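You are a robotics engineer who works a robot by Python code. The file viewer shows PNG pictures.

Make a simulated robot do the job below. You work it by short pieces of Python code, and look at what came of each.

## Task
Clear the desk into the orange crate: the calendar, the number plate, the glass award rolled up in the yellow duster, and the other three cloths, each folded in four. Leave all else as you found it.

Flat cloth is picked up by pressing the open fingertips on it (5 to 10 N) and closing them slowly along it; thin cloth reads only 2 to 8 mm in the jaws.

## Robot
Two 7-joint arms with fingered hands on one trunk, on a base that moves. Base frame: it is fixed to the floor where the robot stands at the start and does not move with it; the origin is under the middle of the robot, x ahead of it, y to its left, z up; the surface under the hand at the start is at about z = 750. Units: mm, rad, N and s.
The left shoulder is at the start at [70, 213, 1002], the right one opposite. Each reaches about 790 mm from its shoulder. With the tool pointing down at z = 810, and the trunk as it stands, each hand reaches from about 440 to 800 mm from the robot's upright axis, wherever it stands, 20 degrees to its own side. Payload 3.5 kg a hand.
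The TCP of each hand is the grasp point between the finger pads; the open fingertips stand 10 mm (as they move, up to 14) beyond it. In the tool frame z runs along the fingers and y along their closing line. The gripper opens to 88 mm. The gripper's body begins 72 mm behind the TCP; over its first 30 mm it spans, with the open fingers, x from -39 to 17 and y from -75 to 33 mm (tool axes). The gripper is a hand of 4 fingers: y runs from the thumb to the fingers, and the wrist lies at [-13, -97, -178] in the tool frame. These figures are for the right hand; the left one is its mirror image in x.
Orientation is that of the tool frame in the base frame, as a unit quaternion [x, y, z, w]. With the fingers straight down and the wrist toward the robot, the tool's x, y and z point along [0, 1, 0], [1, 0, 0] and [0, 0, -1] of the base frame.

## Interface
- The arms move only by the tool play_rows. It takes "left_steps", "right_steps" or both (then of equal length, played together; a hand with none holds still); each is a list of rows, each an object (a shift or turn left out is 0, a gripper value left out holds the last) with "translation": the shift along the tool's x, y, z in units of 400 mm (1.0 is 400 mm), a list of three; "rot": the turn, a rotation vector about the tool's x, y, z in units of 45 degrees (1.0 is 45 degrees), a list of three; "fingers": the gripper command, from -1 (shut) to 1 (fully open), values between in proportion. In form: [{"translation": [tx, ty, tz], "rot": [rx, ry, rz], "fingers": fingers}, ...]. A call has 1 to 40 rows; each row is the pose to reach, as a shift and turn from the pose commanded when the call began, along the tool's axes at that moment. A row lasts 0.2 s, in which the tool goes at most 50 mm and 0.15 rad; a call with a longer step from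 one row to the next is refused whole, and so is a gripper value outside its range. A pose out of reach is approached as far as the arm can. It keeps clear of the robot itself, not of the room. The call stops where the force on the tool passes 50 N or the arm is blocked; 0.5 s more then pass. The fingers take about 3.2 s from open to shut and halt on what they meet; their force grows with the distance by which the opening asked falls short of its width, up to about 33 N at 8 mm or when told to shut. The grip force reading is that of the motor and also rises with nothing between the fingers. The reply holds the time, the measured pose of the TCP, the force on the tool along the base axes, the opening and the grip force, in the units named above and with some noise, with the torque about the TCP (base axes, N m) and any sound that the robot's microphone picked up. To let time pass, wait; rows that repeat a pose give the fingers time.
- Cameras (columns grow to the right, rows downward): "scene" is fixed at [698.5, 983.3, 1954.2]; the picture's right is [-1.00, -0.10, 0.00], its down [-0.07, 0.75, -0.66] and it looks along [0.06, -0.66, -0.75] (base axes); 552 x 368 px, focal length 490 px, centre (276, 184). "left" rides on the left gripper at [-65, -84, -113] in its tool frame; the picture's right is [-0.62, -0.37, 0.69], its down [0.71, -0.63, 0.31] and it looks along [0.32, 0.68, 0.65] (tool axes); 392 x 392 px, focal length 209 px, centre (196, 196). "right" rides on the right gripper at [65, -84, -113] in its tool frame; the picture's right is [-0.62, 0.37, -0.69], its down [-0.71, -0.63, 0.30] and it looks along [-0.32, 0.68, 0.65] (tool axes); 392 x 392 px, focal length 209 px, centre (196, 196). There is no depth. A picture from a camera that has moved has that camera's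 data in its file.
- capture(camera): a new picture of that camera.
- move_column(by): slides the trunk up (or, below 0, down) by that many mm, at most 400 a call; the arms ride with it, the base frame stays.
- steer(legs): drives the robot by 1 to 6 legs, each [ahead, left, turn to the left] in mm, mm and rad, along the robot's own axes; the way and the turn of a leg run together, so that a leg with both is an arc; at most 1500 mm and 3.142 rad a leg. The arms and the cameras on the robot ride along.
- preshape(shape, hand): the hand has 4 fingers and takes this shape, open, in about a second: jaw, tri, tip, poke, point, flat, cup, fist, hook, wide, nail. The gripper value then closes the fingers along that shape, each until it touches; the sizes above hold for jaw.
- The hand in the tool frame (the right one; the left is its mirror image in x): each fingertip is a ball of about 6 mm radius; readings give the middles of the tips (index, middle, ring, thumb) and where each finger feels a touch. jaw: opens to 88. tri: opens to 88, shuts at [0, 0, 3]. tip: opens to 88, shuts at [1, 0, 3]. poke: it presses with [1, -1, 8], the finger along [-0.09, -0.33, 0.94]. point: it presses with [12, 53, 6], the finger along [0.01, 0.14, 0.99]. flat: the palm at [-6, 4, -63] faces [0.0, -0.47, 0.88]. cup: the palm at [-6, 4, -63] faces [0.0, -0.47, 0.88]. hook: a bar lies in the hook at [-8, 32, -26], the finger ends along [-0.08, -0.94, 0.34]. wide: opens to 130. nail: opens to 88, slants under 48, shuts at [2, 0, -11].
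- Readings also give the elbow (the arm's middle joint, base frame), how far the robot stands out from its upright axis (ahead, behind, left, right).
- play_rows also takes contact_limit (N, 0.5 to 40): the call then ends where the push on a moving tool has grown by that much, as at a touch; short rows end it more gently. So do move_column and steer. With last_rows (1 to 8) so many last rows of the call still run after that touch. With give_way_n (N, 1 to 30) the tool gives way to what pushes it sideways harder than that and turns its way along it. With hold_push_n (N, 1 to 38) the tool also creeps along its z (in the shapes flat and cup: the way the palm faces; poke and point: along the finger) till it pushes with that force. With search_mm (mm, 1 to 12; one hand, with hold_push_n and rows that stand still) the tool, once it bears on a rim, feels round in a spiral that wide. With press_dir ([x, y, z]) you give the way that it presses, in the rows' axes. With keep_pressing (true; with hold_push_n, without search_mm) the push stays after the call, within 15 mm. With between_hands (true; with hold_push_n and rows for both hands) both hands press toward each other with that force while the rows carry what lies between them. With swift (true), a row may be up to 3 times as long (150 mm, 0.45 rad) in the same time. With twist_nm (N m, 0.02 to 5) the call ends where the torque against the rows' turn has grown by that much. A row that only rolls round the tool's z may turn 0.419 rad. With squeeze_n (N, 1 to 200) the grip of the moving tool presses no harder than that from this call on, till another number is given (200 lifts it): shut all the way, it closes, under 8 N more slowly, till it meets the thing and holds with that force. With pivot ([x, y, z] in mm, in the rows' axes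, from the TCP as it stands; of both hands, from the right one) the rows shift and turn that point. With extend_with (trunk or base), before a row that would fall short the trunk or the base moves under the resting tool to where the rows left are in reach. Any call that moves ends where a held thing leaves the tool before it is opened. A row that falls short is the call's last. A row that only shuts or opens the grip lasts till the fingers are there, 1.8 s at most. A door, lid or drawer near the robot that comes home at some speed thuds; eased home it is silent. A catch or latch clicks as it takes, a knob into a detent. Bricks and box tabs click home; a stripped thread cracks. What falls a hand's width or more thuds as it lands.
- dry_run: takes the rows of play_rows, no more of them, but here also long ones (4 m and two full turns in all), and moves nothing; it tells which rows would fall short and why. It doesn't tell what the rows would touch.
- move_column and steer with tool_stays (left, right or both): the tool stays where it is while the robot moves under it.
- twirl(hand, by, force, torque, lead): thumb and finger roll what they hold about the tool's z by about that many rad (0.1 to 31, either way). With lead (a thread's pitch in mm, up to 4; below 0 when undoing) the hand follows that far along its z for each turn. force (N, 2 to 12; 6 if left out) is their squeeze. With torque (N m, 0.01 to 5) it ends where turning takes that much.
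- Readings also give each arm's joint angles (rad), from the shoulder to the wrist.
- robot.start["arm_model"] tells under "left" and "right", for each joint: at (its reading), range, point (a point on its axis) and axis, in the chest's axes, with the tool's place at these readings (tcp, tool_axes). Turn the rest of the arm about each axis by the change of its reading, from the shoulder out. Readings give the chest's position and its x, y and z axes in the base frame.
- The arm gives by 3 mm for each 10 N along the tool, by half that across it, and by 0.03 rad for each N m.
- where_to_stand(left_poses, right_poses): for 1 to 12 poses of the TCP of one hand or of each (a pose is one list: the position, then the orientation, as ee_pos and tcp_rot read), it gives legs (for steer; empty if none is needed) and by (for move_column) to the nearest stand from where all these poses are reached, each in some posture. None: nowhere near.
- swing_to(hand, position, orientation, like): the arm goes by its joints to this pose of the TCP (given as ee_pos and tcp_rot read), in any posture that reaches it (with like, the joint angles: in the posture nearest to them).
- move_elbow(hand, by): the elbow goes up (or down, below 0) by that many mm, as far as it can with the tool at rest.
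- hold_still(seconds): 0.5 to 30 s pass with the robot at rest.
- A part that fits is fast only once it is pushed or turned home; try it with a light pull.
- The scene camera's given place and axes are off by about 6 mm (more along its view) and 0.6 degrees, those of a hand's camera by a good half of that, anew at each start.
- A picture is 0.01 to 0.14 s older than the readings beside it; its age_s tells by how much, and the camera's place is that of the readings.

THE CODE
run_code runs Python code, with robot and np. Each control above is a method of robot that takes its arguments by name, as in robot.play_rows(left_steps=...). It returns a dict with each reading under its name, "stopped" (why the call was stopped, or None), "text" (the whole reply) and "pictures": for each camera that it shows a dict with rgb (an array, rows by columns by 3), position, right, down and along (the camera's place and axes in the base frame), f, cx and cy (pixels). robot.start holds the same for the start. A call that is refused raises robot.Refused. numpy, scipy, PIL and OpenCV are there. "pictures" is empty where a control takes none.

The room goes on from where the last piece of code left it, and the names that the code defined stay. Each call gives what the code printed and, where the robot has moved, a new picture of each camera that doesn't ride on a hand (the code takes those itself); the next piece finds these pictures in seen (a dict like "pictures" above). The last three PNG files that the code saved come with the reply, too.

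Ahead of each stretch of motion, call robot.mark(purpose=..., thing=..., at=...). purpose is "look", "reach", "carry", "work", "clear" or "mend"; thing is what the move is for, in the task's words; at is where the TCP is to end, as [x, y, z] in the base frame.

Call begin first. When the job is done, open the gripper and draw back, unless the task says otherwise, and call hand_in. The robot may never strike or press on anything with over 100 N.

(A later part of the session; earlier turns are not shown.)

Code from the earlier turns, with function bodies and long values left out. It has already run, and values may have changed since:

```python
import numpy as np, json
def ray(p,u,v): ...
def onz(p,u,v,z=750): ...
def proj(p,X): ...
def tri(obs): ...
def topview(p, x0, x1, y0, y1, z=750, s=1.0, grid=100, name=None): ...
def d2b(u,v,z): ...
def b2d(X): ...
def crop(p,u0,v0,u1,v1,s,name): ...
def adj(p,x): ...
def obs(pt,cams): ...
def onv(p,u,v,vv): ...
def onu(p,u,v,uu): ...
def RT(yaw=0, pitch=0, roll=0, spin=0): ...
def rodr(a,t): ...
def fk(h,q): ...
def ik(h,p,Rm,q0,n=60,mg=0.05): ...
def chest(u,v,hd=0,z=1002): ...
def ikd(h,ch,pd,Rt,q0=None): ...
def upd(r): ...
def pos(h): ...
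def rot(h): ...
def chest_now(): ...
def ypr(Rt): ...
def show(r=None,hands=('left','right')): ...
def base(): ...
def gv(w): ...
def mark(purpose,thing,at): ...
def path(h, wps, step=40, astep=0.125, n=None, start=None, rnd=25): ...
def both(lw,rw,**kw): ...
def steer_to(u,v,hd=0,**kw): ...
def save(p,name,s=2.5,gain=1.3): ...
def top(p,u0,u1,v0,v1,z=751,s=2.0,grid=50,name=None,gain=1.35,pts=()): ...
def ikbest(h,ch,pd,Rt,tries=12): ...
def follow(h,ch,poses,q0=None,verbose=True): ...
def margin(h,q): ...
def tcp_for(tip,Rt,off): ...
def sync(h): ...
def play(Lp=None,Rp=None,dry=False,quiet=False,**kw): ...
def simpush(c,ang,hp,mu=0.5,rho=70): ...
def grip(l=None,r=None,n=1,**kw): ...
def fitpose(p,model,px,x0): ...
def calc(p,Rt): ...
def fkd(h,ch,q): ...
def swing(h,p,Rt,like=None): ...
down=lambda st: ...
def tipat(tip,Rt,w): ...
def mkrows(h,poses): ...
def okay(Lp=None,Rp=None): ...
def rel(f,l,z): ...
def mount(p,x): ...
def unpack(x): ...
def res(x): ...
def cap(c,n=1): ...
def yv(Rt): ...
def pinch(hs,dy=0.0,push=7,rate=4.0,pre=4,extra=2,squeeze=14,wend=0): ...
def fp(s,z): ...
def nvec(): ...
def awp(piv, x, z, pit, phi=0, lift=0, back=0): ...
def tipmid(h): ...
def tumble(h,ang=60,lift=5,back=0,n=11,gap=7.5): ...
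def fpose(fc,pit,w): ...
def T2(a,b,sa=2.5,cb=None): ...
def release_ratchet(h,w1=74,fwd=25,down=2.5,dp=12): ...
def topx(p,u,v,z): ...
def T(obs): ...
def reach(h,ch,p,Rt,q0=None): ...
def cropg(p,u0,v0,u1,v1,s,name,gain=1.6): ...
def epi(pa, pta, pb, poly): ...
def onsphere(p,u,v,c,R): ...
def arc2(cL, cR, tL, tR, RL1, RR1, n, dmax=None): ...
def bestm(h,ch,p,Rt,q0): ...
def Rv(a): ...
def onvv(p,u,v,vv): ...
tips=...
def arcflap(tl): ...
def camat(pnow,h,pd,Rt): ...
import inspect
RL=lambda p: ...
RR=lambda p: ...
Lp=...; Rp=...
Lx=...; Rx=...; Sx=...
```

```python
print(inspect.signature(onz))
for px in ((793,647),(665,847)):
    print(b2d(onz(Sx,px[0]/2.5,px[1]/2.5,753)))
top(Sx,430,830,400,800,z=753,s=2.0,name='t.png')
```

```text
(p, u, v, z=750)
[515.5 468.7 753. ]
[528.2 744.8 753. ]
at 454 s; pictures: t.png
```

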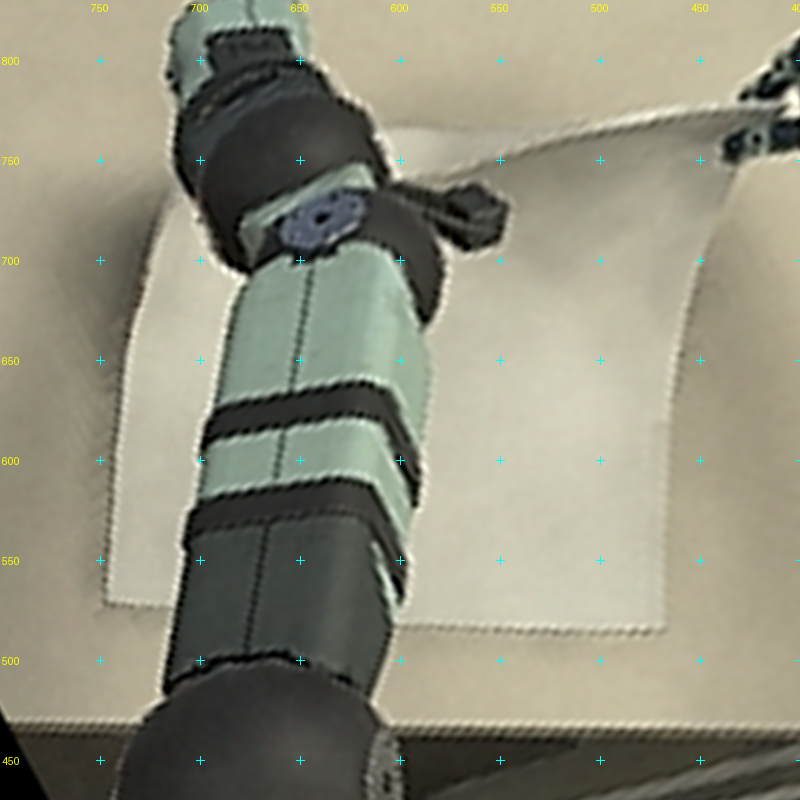

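```python
mark('work','white cloth',(575,736,822))
Lp,Rp=both([((695,730,860),RL(12),None),((635,733,860),RL(25),None),((580,736,822),RL(35),None)],
           [((690,473,860),RR(12),None),((628,475,860),RR(25),None),((570,477,822),RR(35),None)],step=20)
if okay(Lp,Rp):
    play(Lp,Rp)
    Sx=cap('scene',3);Lx=cap('left',3);Rx=cap('right',3)
    save(Sx,'s.png');save(Lx,'l.png');save(Rx,'r.png')
```

```text
dry 11 every row is in reach
left fingertips at the last pose, as now bent (base frame): [[821.0, 447.0, 820.0], [802.0, 477.0, 859.0], [804.0, 491.0, 861.0], [824.0, 456.0, 817.0]]
right fingertips at the last pose, as now bent (base frame): [[716.0, 215.0, 822.0], [678.0, 208.0, 859.0], [669.0, 195.0, 861.0], [707.0, 218.0, 815.0]]
stopped: None | t 456.6 | ["left joints allow a turn about the tool's z of: [2.967, -0.349]", "right joints allow a turn about the tool's z of: [0.349, -2.967]"]
left pos [578.9 736.3 821.1] ypr [ 0.  34.8 -9.7] F [-0.1 -0.2  0. ] w 0.0 g 9.9 q [1.92, 0.43, 0.29, 2.0, -0.63, 1.11, -0.98] elb [ 349.1  922.9 1151. ]
right pos [568.8 476.  822.2] ypr [ 0.3 34.6 14.6] F [0.7 0.9 0.7] w 0.0 g 10.0 q [1.84, 0.47, 0.35, 2.01, -0.77, 1.06, -1.14] elb [ 347.5  256.  1131. ]
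at 457 s; pictures: scene, s.png, l.png, r.png
```

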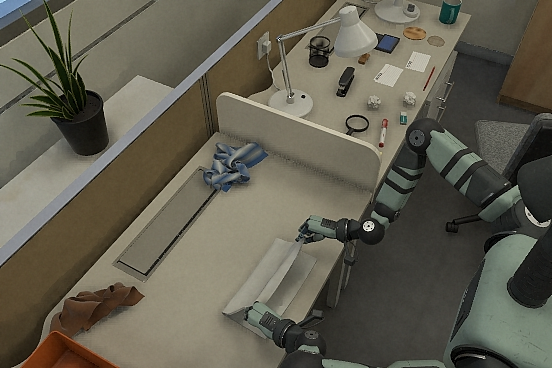

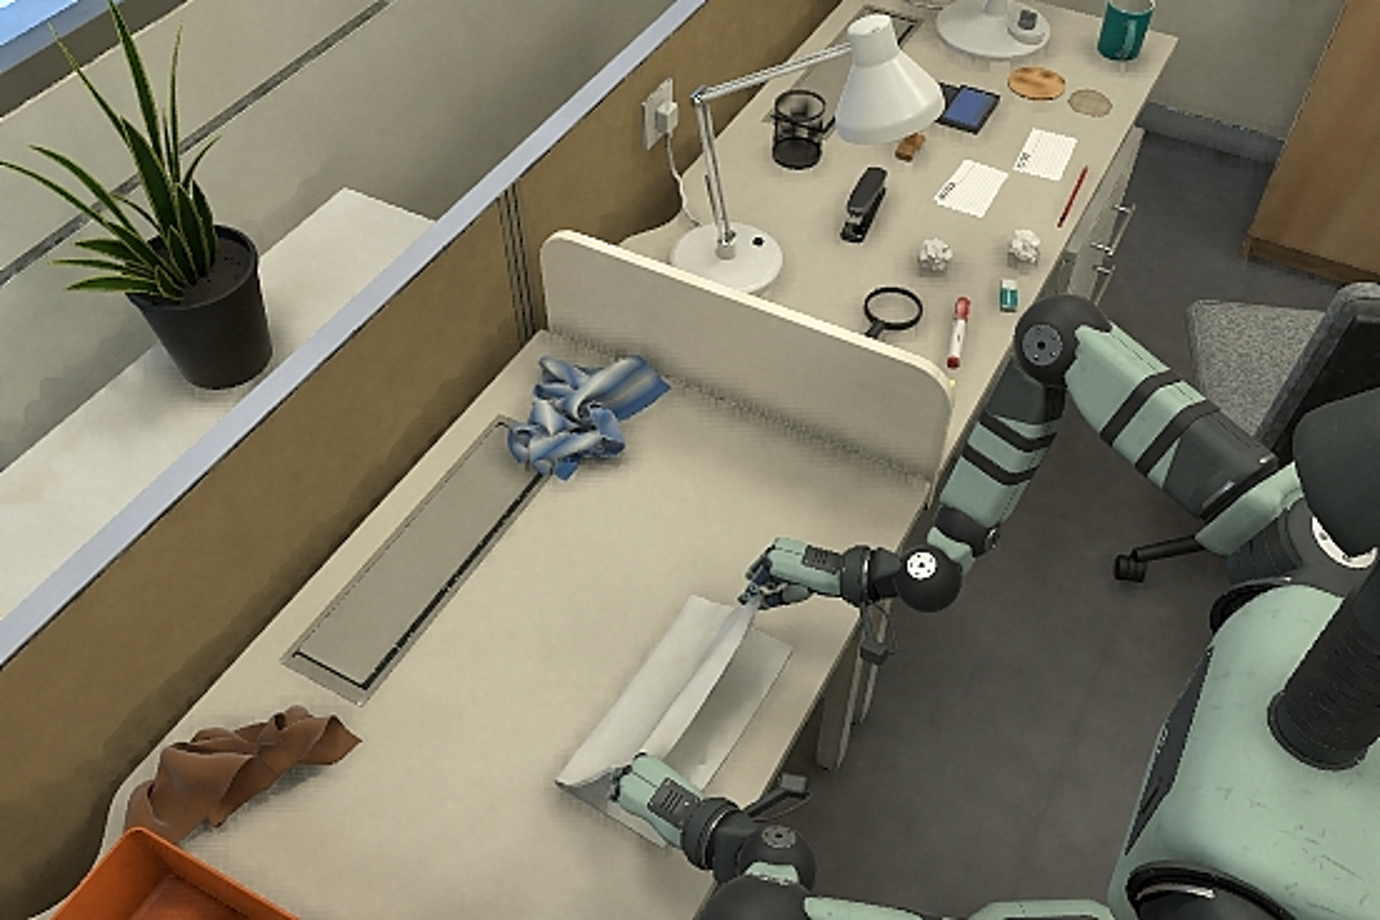

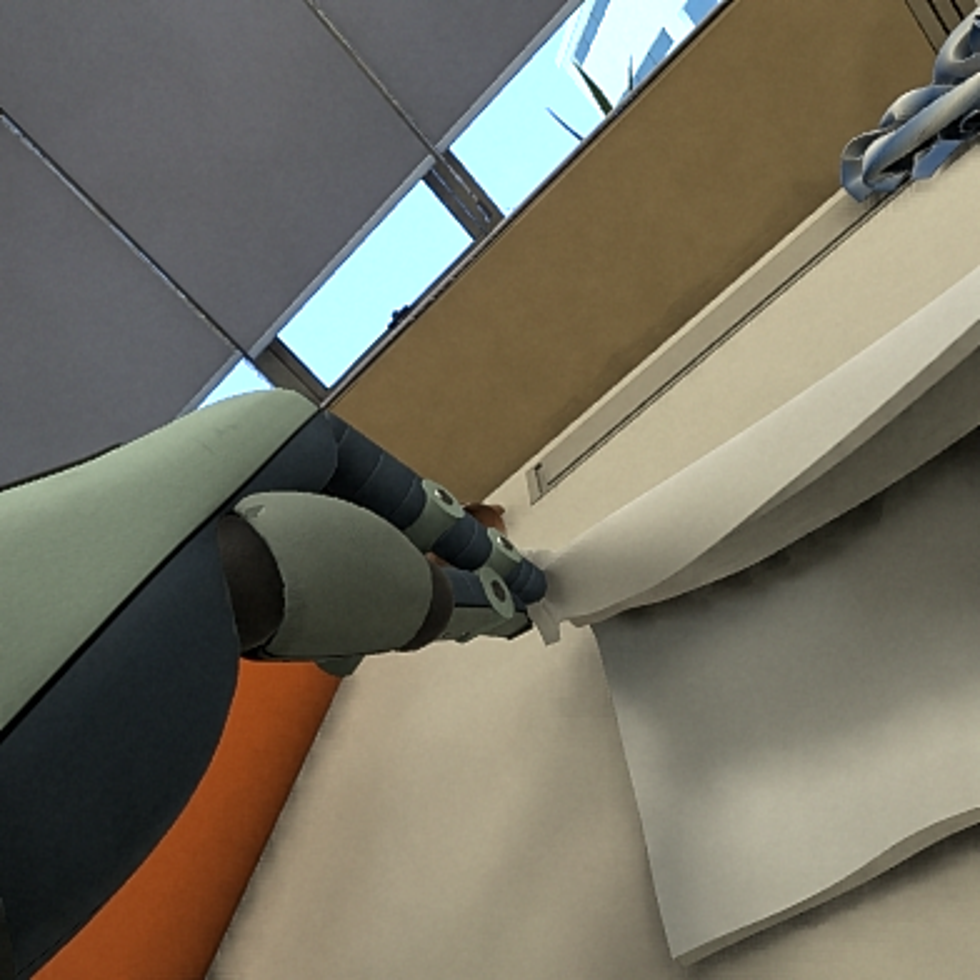

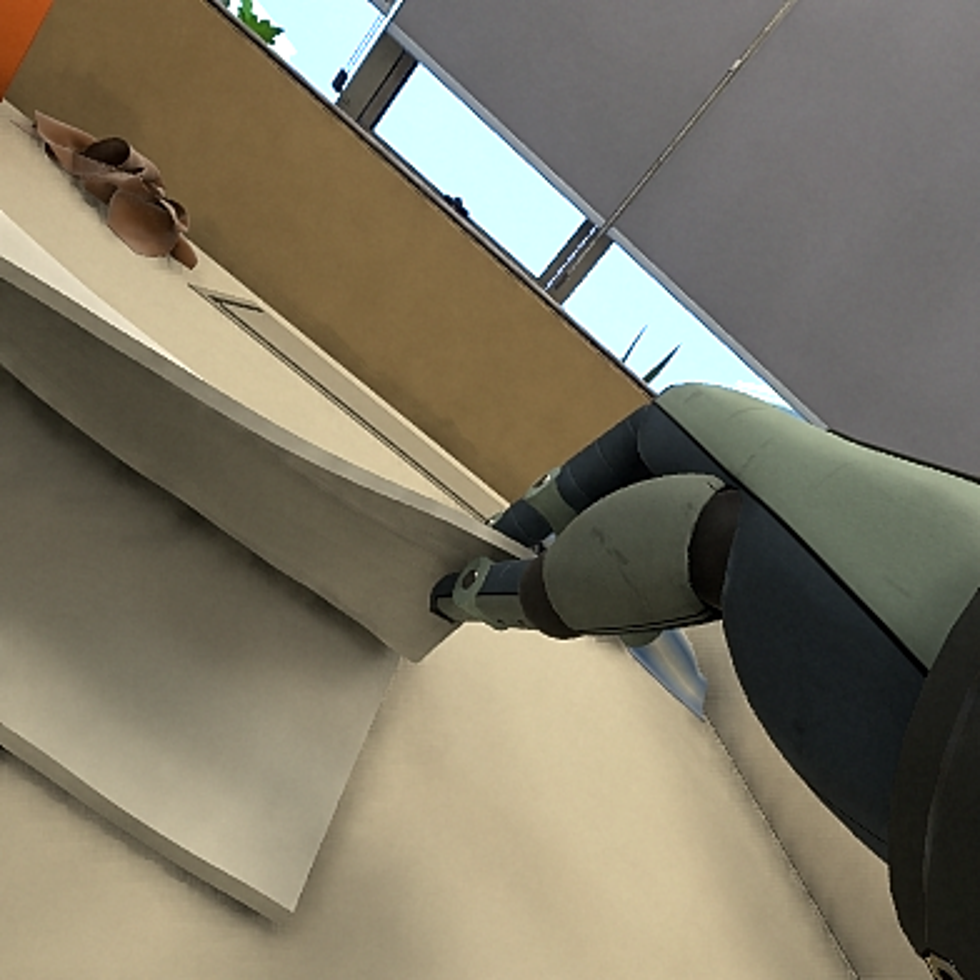

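```python
for z in (753,756):
    print(z,b2d(onz(Lx,674/2.5,958/2.5,z)),b2d(onz(Rx,293/2.5,912/2.5,z)))
print(b2d(onz(Lx,684/2.5,966/2.5,749)),b2d(onz(Rx,283/2.5,923/2.5,749)))
print(tips('left'),tips('right'))
cropg(Lx,190,205,260,275,12,'l.png',1.5);cropg(Rx,160,195,230,265,12,'r.png',1.5)
```

```text
753 [526.3 752.7 753. ] [517.2 468.7 753. ]
756 [524.2 751.2 756. ] [515.  469.7 756. ]
[526.7 752.8 749. ] [517.1 468.7 749. ]
[[580.3 732.9 819.7]
 [551.7 751.7 858.8]
 [547.4 766.6 860.6]
 [578.7 742.7 816.9]] [[574.9 478.  822.1]
 [541.6 456.4 858.5]
 [538.6 441.5 861.3]
 [563.6 476.8 814.2]]
at 457 s; pictures: l.png, r.png
```

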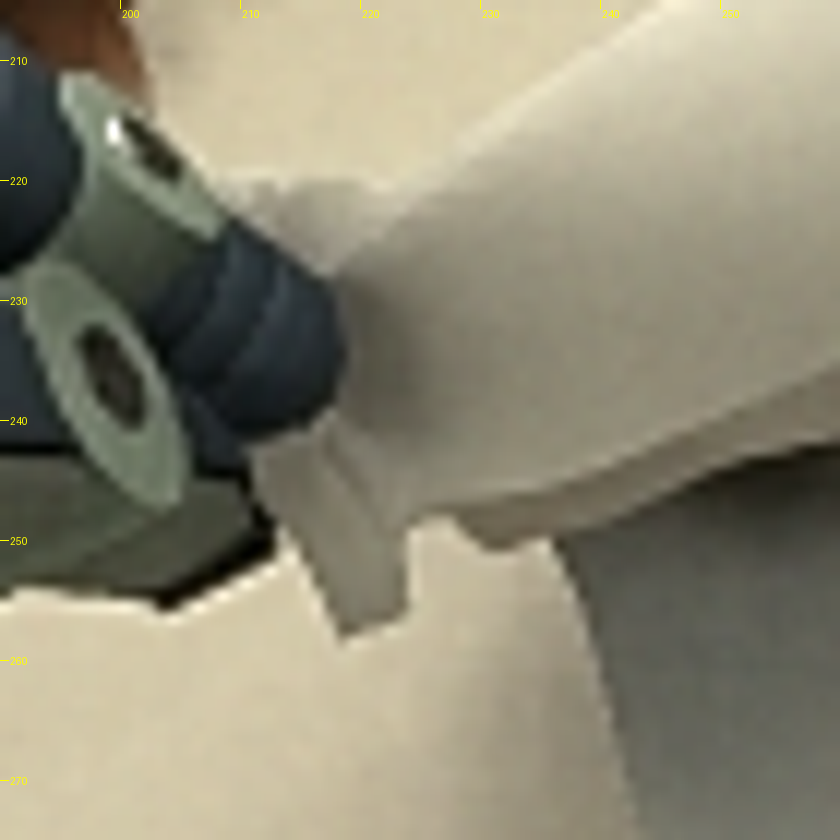

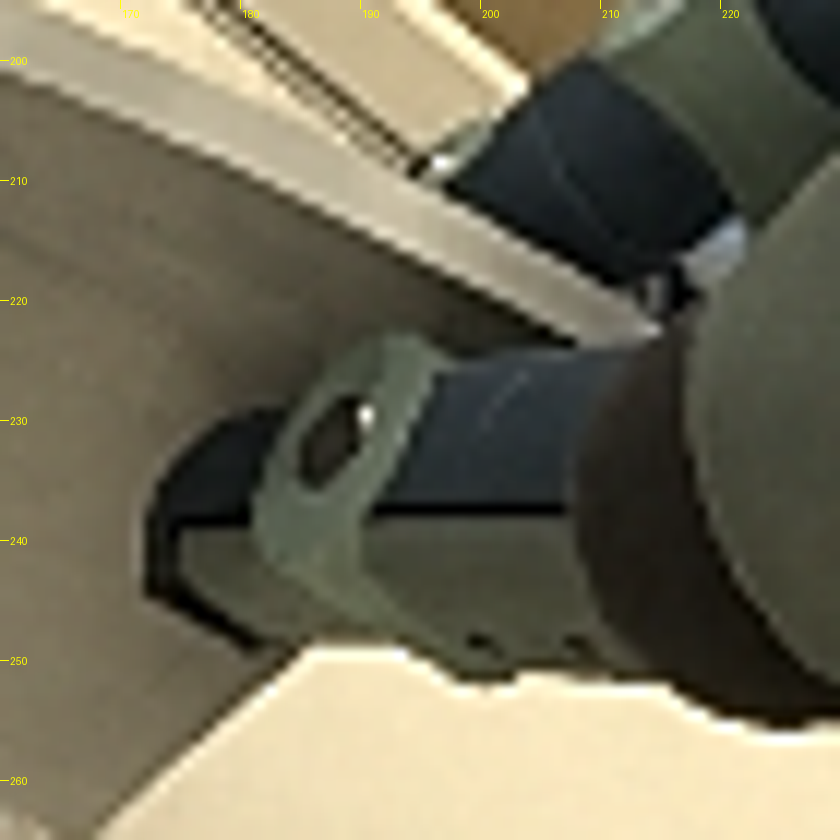

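```python
mark('work','white cloth',(535,742,772))
Lp,Rp=both([((548,740,792),RL(40),None),((534,742,772),RL(40),None)],
           [((543,481,792),RR(40),None),((531,483,773),RR(40),None)],step=14)
if okay(Lp,Rp):
    play(Lp,Rp)
    Sx=cap('scene',3);Lx=cap('left',3);Rx=cap('right',3)
    top(Sx,430,830,400,800,z=757,s=2.0,name='t.png');save(Lx,'l.png');save(Rx,'r.png')
```

```text
dry 7 every row is in reach
left fingertips at the last pose, as now bent (base frame): [[782.0, 470.0, 770.0], [760.0, 501.0, 807.0], [762.0, 515.0, 809.0], [784.0, 478.0, 769.0]]
right fingertips at the last pose, as now bent (base frame): [[685.0, 236.0, 773.0], [643.0, 231.0, 806.0], [634.0, 218.0, 808.0], [676.0, 239.0, 765.0]]
stopped: None | t 459.3 | ["left joints allow a turn about the tool's z of: [0.0, -2.094]", "right joints allow a turn about the tool's z of: [1.047, -2.967]"]
left pos [534.8 741.1 772.6] ypr [  0.3  40.1 -10.5] F [ 0.2 -0.3  0.4] w 0.0 g 10.0 q [1.65, -0.38, -0.52, 1.95, -1.32, 1.62, -0.61] elb [ 364.8  712.2 1082.9]
right pos [532.5 482.8 773.1] ypr [-0.1 40.3 15.7] F [0.9 0.8 0.7] w 0.0 g 9.8 q [1.37, 0.51, 0.51, 1.9, -1.46, 0.95, -1.91] elb [ 336.4  249.3 1008. ]
at 459 s; pictures: scene, t.png, l.png, r.png
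```

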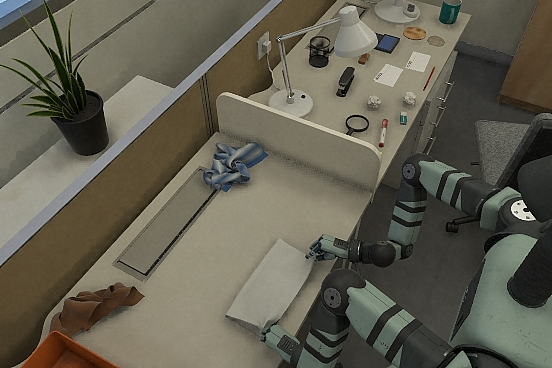

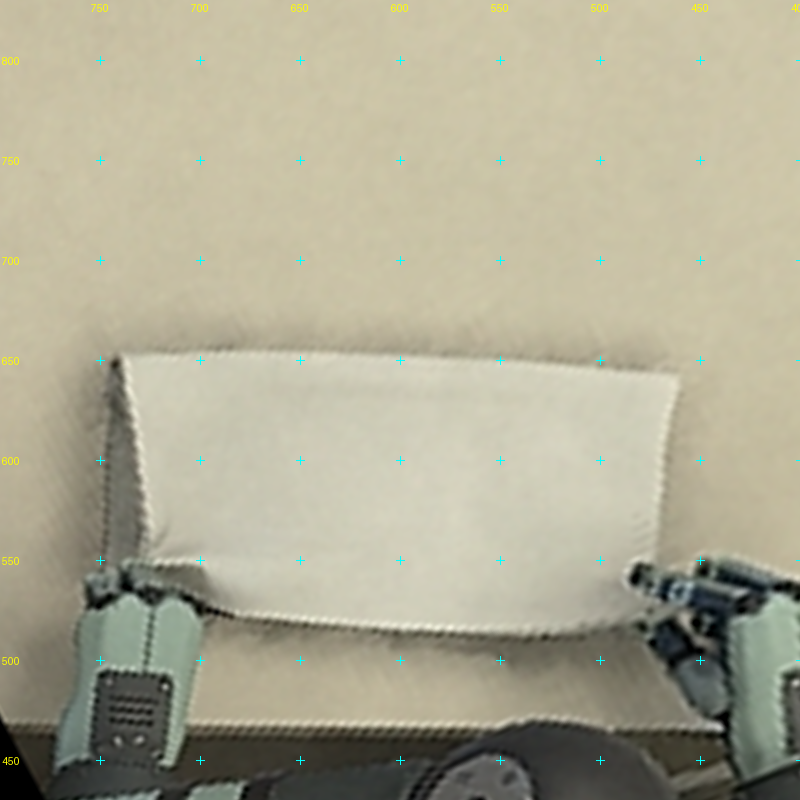

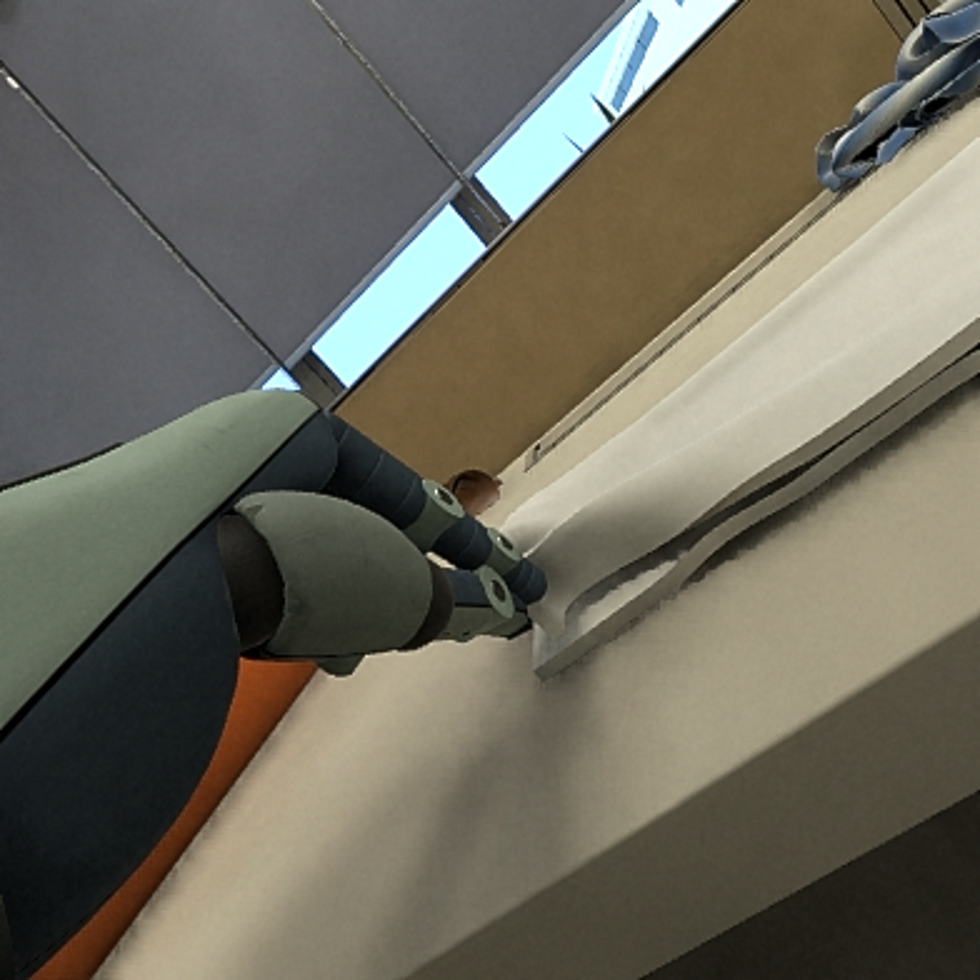

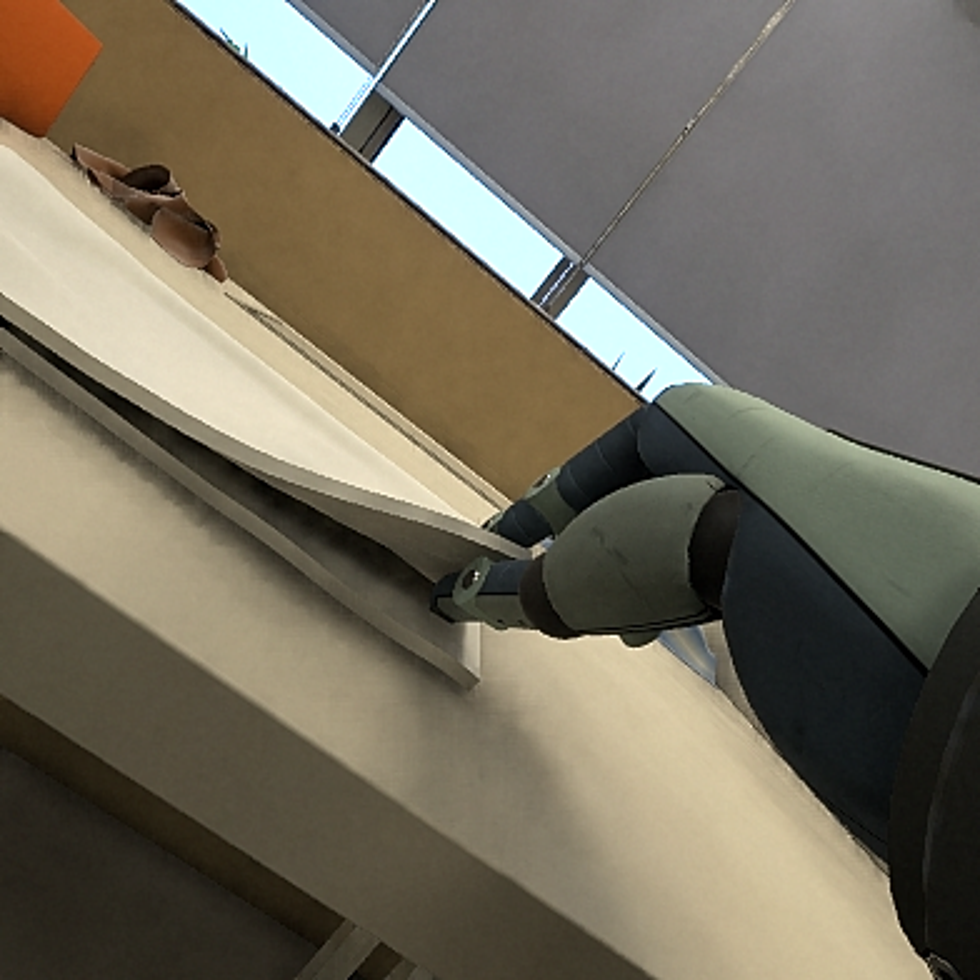

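```python
mark('clear','white cloth',(490,765,830))
g=gv(20)
Lp=[((535,742,774),RL(40),g)]*3; Rp=[((532,483,776),RR(40),g)]*3
L2,R2=both([((503,757,777),RL(38),g),((490,770,830),RL(20),g)],[((500,462,779),RR(38),g),((490,445,830),RR(20),g)],step=14)
print(type(L2[0]),L2[0])
```

```text
<class 'tuple'> (array([529.4, 743.7, 773.3]), Rotation.from_matrix(array([[ 0.5,  0.7,  0.5],
                            [ 0.9, -0.3, -0.4],
                            [-0.1,  0.6, -0.8]])), -0.5454545454545454)
at 459 s; pictures: none, as the robot has not moved
```

```python
Lp=[(np.array(p,float),r_,g_) for p,r_,g_ in Lp]+L2; Rp=[(np.array(p,float),r_,g_) for p,r_,g_ in Rp]+R2
if okay(Lp,Rp):
    play(Lp,Rp)
    Sx=cap('scene',3);Lx=cap('left',3);Rx=cap('right',3)
    top(Sx,430,830,400,800,z=757,s=2.0,name='t.png');save(Lx,'l.png');save(Rx,'r.png')
```

```text
dry 12 left hand would fall short: row 9, 10, 11, 12 (row 9: the arm can't take that pose from this posture; short by 4.0 mm and 0.017 rad; another posture of the arm reaches the last pose; with extend_with the robot looks for a place from which the rows are in reach)
left fingertips at the last pose, as now bent (base frame): [[751.0, 514.0, 827.0], [743.0, 539.0, 873.0], [745.0, 553.0, 876.0], [753.0, 523.0, 826.0]]
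right fingertips at the last pose, as now bent (base frame): [[630.0, 219.0, 828.0], [601.0, 208.0, 872.0], [593.0, 195.0, 875.0], [620.0, 222.0, 824.0]]
at 459 s; pictures: scene
```

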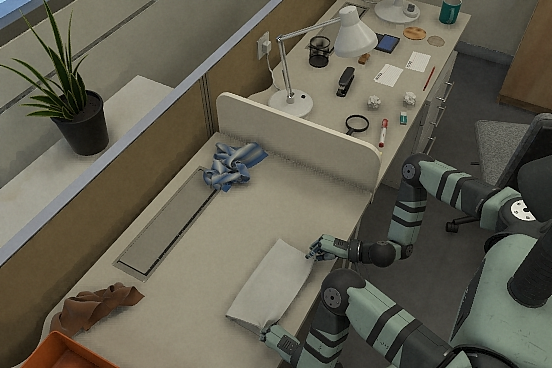

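```python
g=gv(20)
def mk(lw,rw):
    Lp=[(np.array((535,742,774.)),RL(40),g)]*3; Rp=[(np.array((532,483,776.)),RR(40),g)]*3
    L2,R2=both(lw,rw,step=14)
    return Lp+L2,Rp+R2
Lp,Rp=mk([((513,766,778),RL(40),g),((520,790,825),RT(-10,30,-10),g)],[((500,462,779),RR(38),g),((495,440,830),RR(22),g)])
print(okay(Lp,Rp))
ch=chest(15.8,594.6,0,1085)
reach('left',ch,(587,608,760),RT(-90,0,0),q0=[2.1,0.5,0.8,1.8,0.7,0.2,0])
reach('left',ch,(587,608,760),RT(-90,0,0))
```

```text
dry 12 left hand would fall short: row 11, 12 (row 11: the arm would meet the robot's body; short by 9.0 mm and 0.035 rad; another posture of the arm reaches the last pose; with extend_with the robot looks for a place from which the rows are in reach)
left fingertips at the last pose, as now bent (base frame): [[787.0, 521.0, 823.0], [776.0, 551.0, 865.0], [780.0, 565.0, 867.0], [790.0, 529.0, 821.0]]
right fingertips at the last pose, as now bent (base frame): [[633.0, 212.0, 828.0], [603.0, 202.0, 872.0], [595.0, 189.0, 874.0], [622.0, 216.0, 824.0]]
False
left [587 608 760] err 0.3 0.0 [1.69, 0.1, 0.6, 0.98, -0.06, -0.74, -1.54] margin 0.50 j2
left [587 608 760] err 0.2 0.1 [1.53, -0.16, -0.41, 0.44, -1.21, -0.4, -0.45] margin 0.24 j2
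at 459 s; pictures: scene
```

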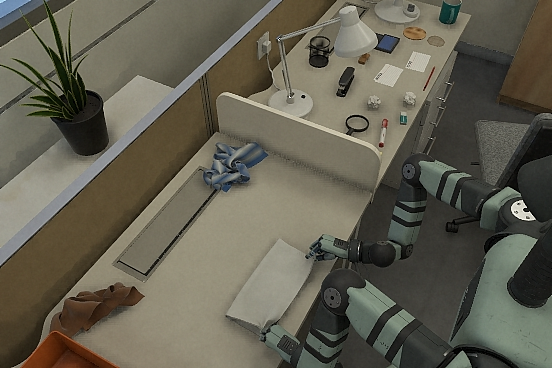

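```python
Lp,Rp=mk([((516,768,778),RL(40),g),((545,790,815),RT(-5,32,-10),g),((580,780,860),RT(-20,15,-5),g)],[((500,462,779),RR(38),g),((495,440,830),RR(22),g),((505,410,880),RR(5),g)])
print(len(Lp),okay(Lp,Rp))
```

```text
dry 16 left hand would fall short: row 10, 11, 12, 13, 14, 15, 16 (row 10: joint 2 at its end (1 is at the shoulder); short by 11.0 mm and 0.035 rad; another posture of the arm reaches the last pose; with extend_with the robot looks for a place from which the rows are in reach)
left fingertips at the last pose, as now bent (base frame): [[837.0, 489.0, 857.0], [837.0, 509.0, 906.0], [844.0, 521.0, 910.0], [842.0, 497.0, 857.0]]
right fingertips at the last pose, as now bent (base frame): [[630.0, 181.0, 877.0], [612.0, 166.0, 926.0], [605.0, 152.0, 929.0], [618.0, 185.0, 876.0]]
16 False
at 459 s; pictures: scene
```

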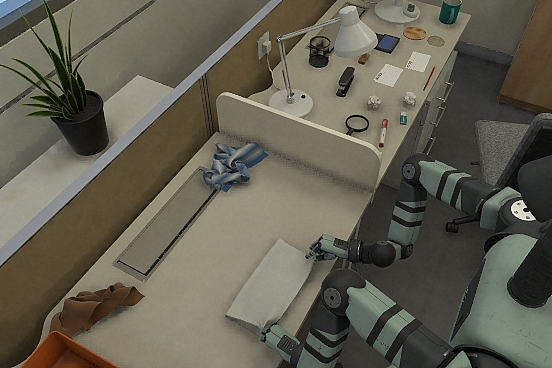

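```python
mark('clear','white cloth',(535,742,773))
upd(robot.move_elbow(hand='left',by=40)); show()
Lp,Rp=mk([((503,757,777),RL(38),g),((500,770,830),RL(20),g),((520,780,870),RT(-15,8,-5),g)],[((500,462,779),RR(38),g),((495,440,830),RR(22),g),((505,410,880),RR(5),g)])
print(len(Lp),okay(Lp,Rp))
```

```text
left pos [533.9 741.3 772.9] ypr [  0.2  40.2 -10.4] F [ 0.3 -0.2  0.3] w 0.0 g 10.3 q [1.79, -0.29, -0.29, 2.02, -0.71, 1.57, -0.22] elb [ 367.6  730.8 1119.1]
right pos [532.3 483.1 773. ] ypr [-0.1 40.3 15.7] F [1.  0.7 0.7] w 0.0 g 9.6 q [1.37, 0.51, 0.51, 1.9, -1.46, 0.95, -1.92] elb [ 336.4  249.3 1008. ]
dry 16 left hand would fall short: row 9, 10, 11, 12, 13, 14, 15, 16 (row 9: the arm can't take that pose from this posture; short by 6.0 mm and 0.035 rad; another posture of the arm reaches the last pose; with extend_with the robot looks for a place from which the rows are in reach)
left fingertips at the last pose, as now bent (base frame): [[783.0, 512.0, 867.0], [786.0, 529.0, 917.0], [792.0, 541.0, 921.0], [787.0, 520.0, 867.0]]
right fingertips at the last pose, as now bent (base frame): [[630.0, 181.0, 877.0], [612.0, 166.0, 926.0], [605.0, 152.0, 929.0], [618.0, 185.0, 876.0]]
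16 False
at 460 s; pictures: scene
```

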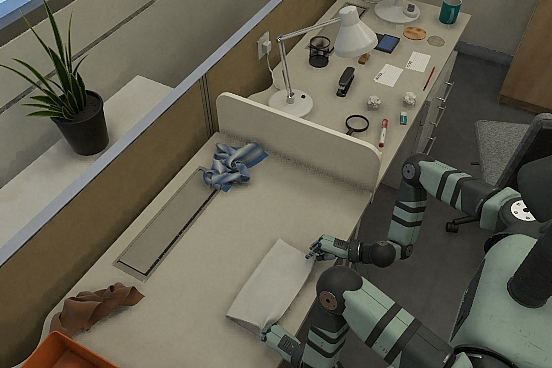

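```python
rw=[((500,462,779),RR(38),g),((495,440,830),RR(22),g),((505,410,880),RR(5),g)]
cands={
'a':[((510,762,778),RL(40),g),((520,765,830),RT(0,35,-20),g),((550,750,875),RT(-15,20,-25),g)],
'b':[((510,762,778),RL(40),g),((520,765,830),RT(0,35,5),g),((550,750,875),RT(0,20,15),g)],
'c':[((510,762,778),RL(40),g),((520,765,830),RT(15,35,-10),g),((550,750,875),RT(20,20,-10),g)],
'd':[((510,762,778),RL(40),g),((520,750,830),RT(-20,30,-10),g),((560,700,875),RT(-45,10,-5),g)],
'e':[((510,762,778),RL(40),g),((520,750,830),RT(0,35,-10),g),((560,700,875),RT(0,20,-10),g)],
}
for k,lw in cands.items():
    Lp,Rp=mk(lw,rw); print(k,end=' '); 
    import io,contextlib
    b=io.StringIO()
    with contextlib.redirect_stdout(b): ok=okay(Lp,Rp)
    print(ok,b.getvalue().split('\n')[0][:200])
```

```text
a False dry 16 left hand would fall short: row 11, 12, 13, 14, 15, 16 (row 11: the arm would meet the robot's body; short by 4.0 mm and 0.017 rad; another posture of the arm reaches the last pose; with extend
b True dry 16 every row is in reach
c True dry 16 every row is in reach
d False dry 17 left hand would fall short: row 9, 10, 11, 12, 13, 14, 15, 16, 17 (row 9: the arm would meet the robot's body; short by 5.0 mm and 0.035 rad; another posture of the arm reaches the last pose; w
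e True dry 17 every row is in reach
at 460 s; pictures: scene
```

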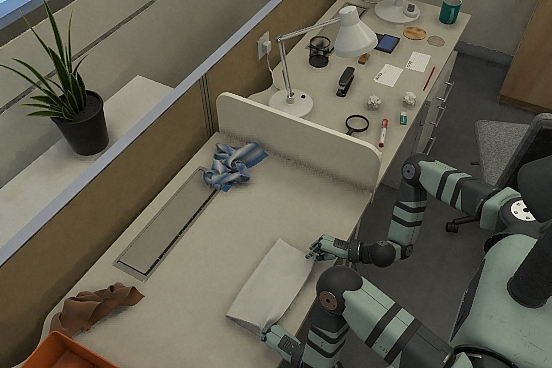

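```python
mark('clear','white cloth',(560,700,875))
Lp,Rp=mk(cands['e'],rw)
play(Lp,Rp)
Sx=cap('scene',3);Lx=cap('left',3);Rx=cap('right',3)
top(Sx,430,830,400,800,z=757,s=2.0,name='t.png');save(Lx,'l.png');save(Rx,'r.png')
```

```text
stopped: None | t 465.6 | ["left joints allow a turn about the tool's z of: [3.491, -4.014]", "right joints allow a turn about the tool's z of: [4.014, -3.665]"]
left pos [560.6 699.9 873.7] ypr [-0.1 20.  -9.8] F [-0.1 -0.2  0. ] w 21.1 g 0.1 q [2.39, -0.13, 0.16, 2.11, 0.06, 0.74, 0.24] elb [ 303.6  764.4 1280. ]
right pos [504.4 411.1 879.8] ypr [-0.2  5.3 14.7] F [1.  0.5 0.4] w 23.0 g 0.0 q [2.32, 0.86, 0.62, 2.22, 0.54, 0.43, -0.37] elb [ 248.8  168.7 1208.8]
at 466 s; pictures: scene, t.png, l.png, r.png
```

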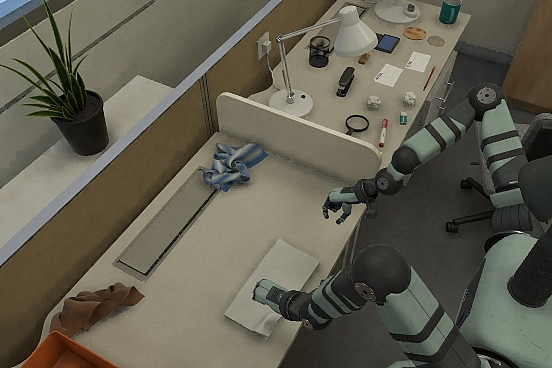

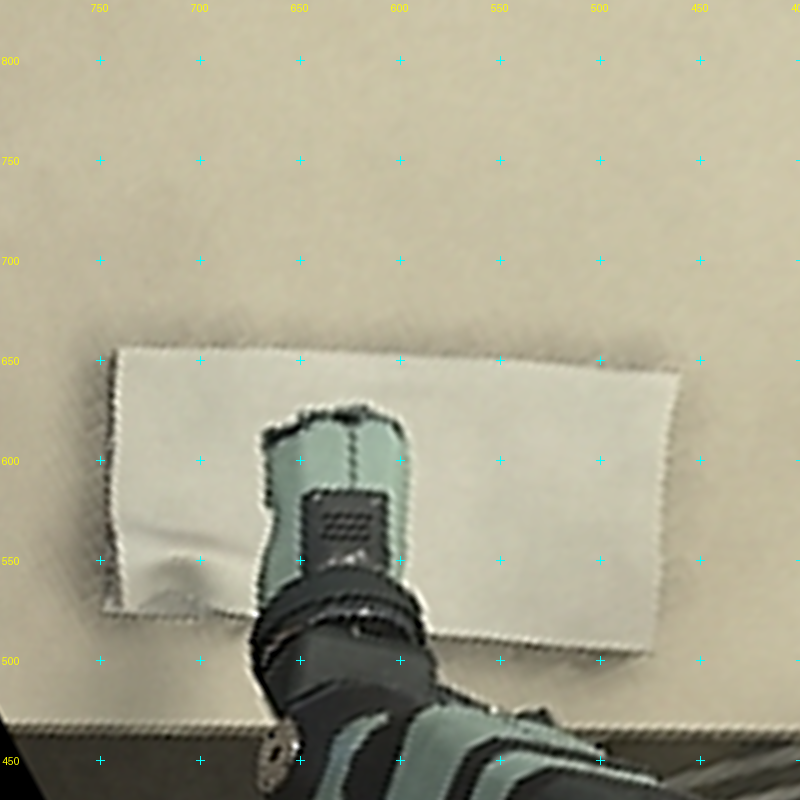

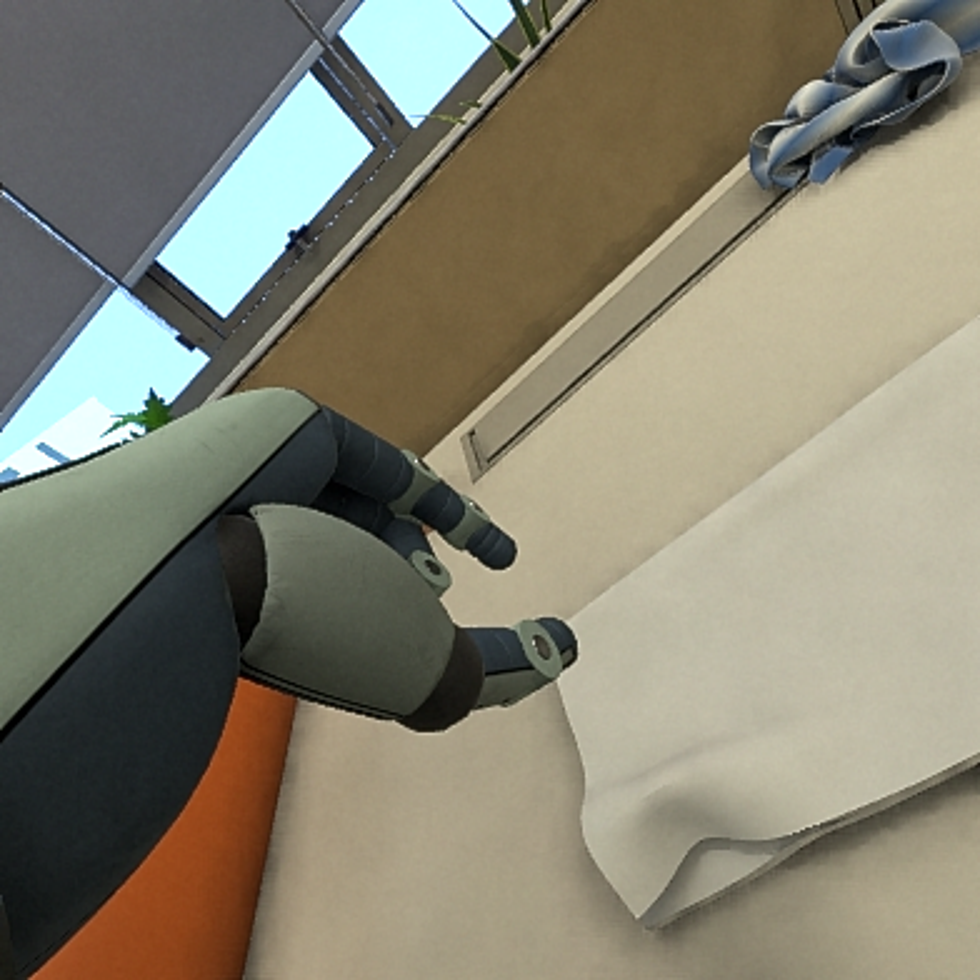

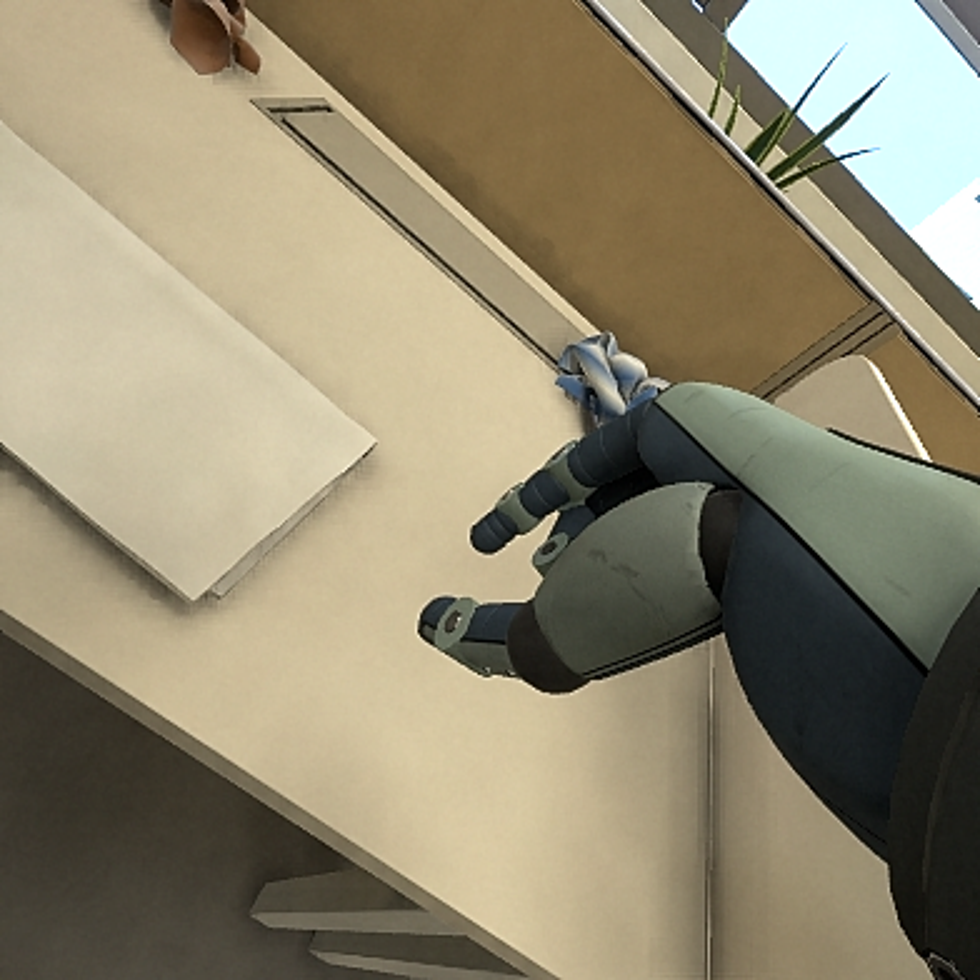

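```python
mark('reach','white cloth',(583,608,770))
upd(robot.preshape(shape='jaw',hand='left'))
Lp=path('left',[((575,650,850),RT(-55,5,-3),gv(75)),((583,610,800),RT(-93,0,0),gv(70)),((583,608,771),RT(-93,0,0),gv(70),12)],step=30)
if okay(Lp,None):
    play(Lp,None)
    Lx=cap('left',3);Rx=cap('right',3);save(Lx,'l.png');save(Rx,'r.png')
    print(tips('left'))
```

```text
dry 18 every row is in reach
left fingertips at the last pose, as now bent (base frame): [[749.0, 289.0, 770.0], [762.0, 287.0, 768.0], [775.0, 282.0, 770.0], [796.0, 376.0, 770.0]]
stopped: None | t 470.8 | ["left joints allow a turn about the tool's z of: [0.349, -1.396]"]
left pos [583.6 607.8 772. ] ypr [-93.    0.1  -0.1] F [ 0.1 -0.1 -0.1] w 72.4 g 0.0 q [1.72, -0.09, 0.02, 0.84, -0.85, -0.64, -0.92] elb [ 378.4  779.8 1100.9]
[[576.5 567.5 768. ]
 [590.6 566.9 769.3]
 [604.7 565.4 771.5]
 [586.2 649.7 768.6]]
at 471 s; pictures: scene, l.png, r.png
```

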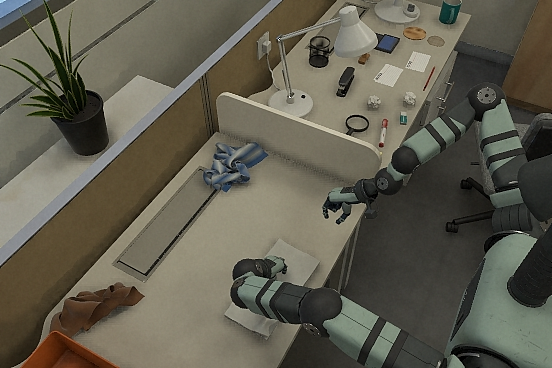

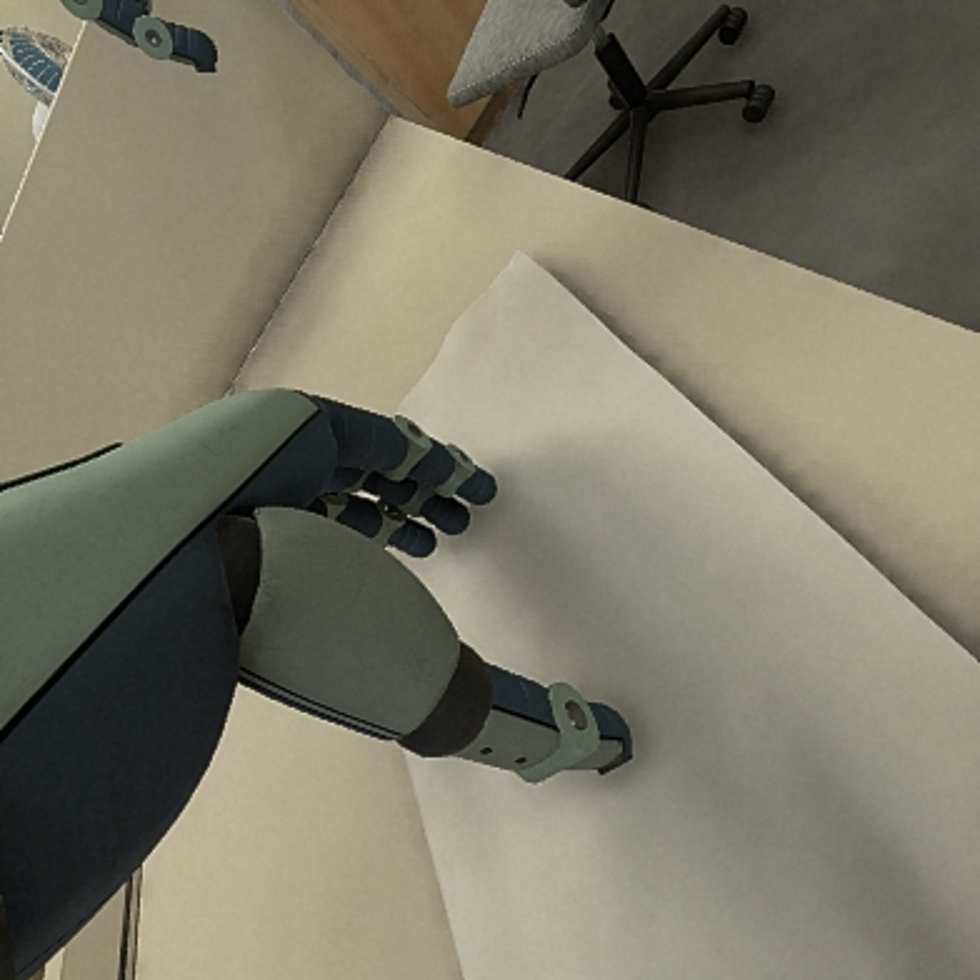

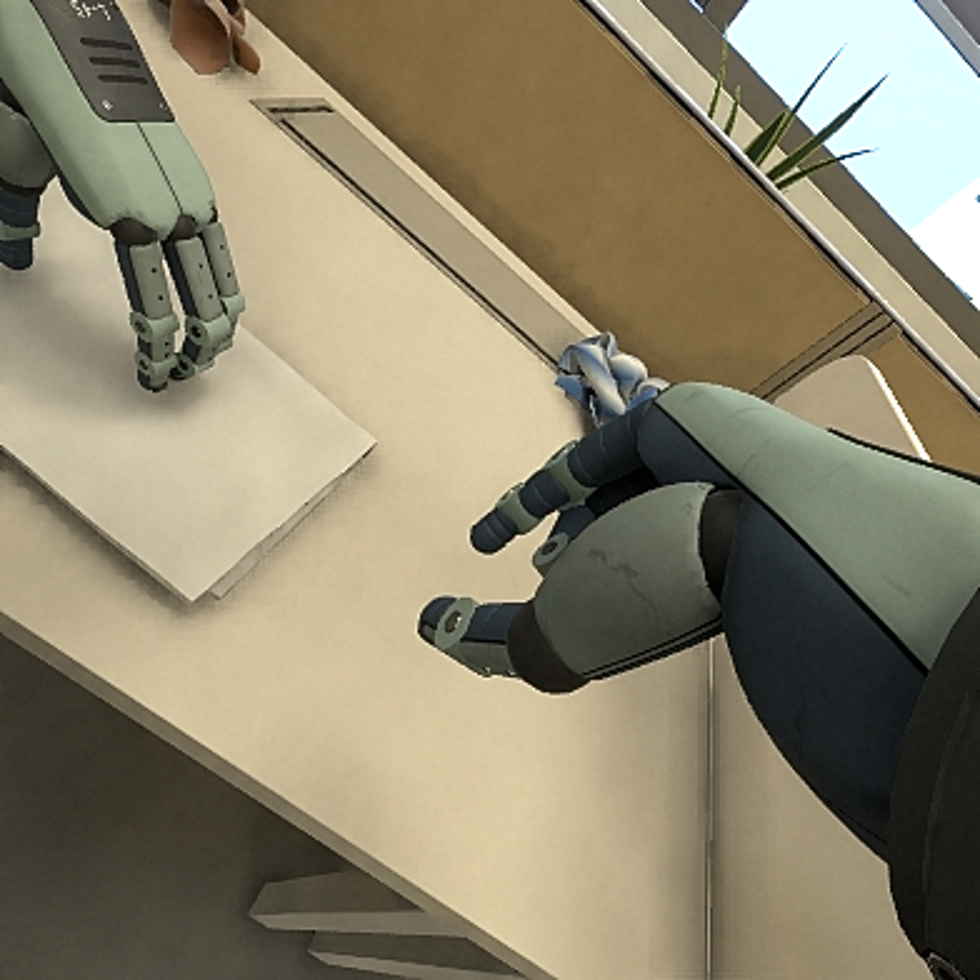

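```python
print(b2d(onz(Lx,520/2.5,252/2.5,757)),b2d(onz(Rx,192/2.5,598/2.5,757)),b2d(onz(Rx,376/2.5,442/2.5,757)))
mark('work','white cloth',(583,608,762))
pinch(['left'],dy=0,push=8,rate=5,pre=4,extra=2,squeeze=14)
Sx=cap('scene',3);Lx=cap('left',3);Rx=cap('right',3);save(Lx,'l.png');save(Rx,'r.png');top(Sx,430,830,400,800,z=757,s=2.0,name='t.png')
print(tips('left'))
```

```text
[501.1 478.8 757. ] [506.3 482.4 757. ] [649.9 470.8 757. ]
stopped: None | t 477.1 | ["left joints allow a turn about the tool's z of: [0.349, -1.396]"]
left pos [583.7 605.8 760.4] ypr [-93.    0.6   0.1] F [ 0.7 -1.3  8.6] w 15.0 g 14.0 q [1.68, -0.09, 0.02, 0.8, -0.84, -0.64, -0.93] elb [ 378.9  781.1 1089. ]
[[-4.6, 13.1, 2.8], [8.6, 13.7, 2.4], [23.6, 9.1, -0.2], [-1.2, -8.5, 0.5]] None
[[578.4 593.  757.7]
 [591.6 591.7 758.2]
 [606.8 595.5 760.7]
 [582.9 614.4 759.8]]
at 477 s; pictures: scene, l.png, r.png, t.png
```

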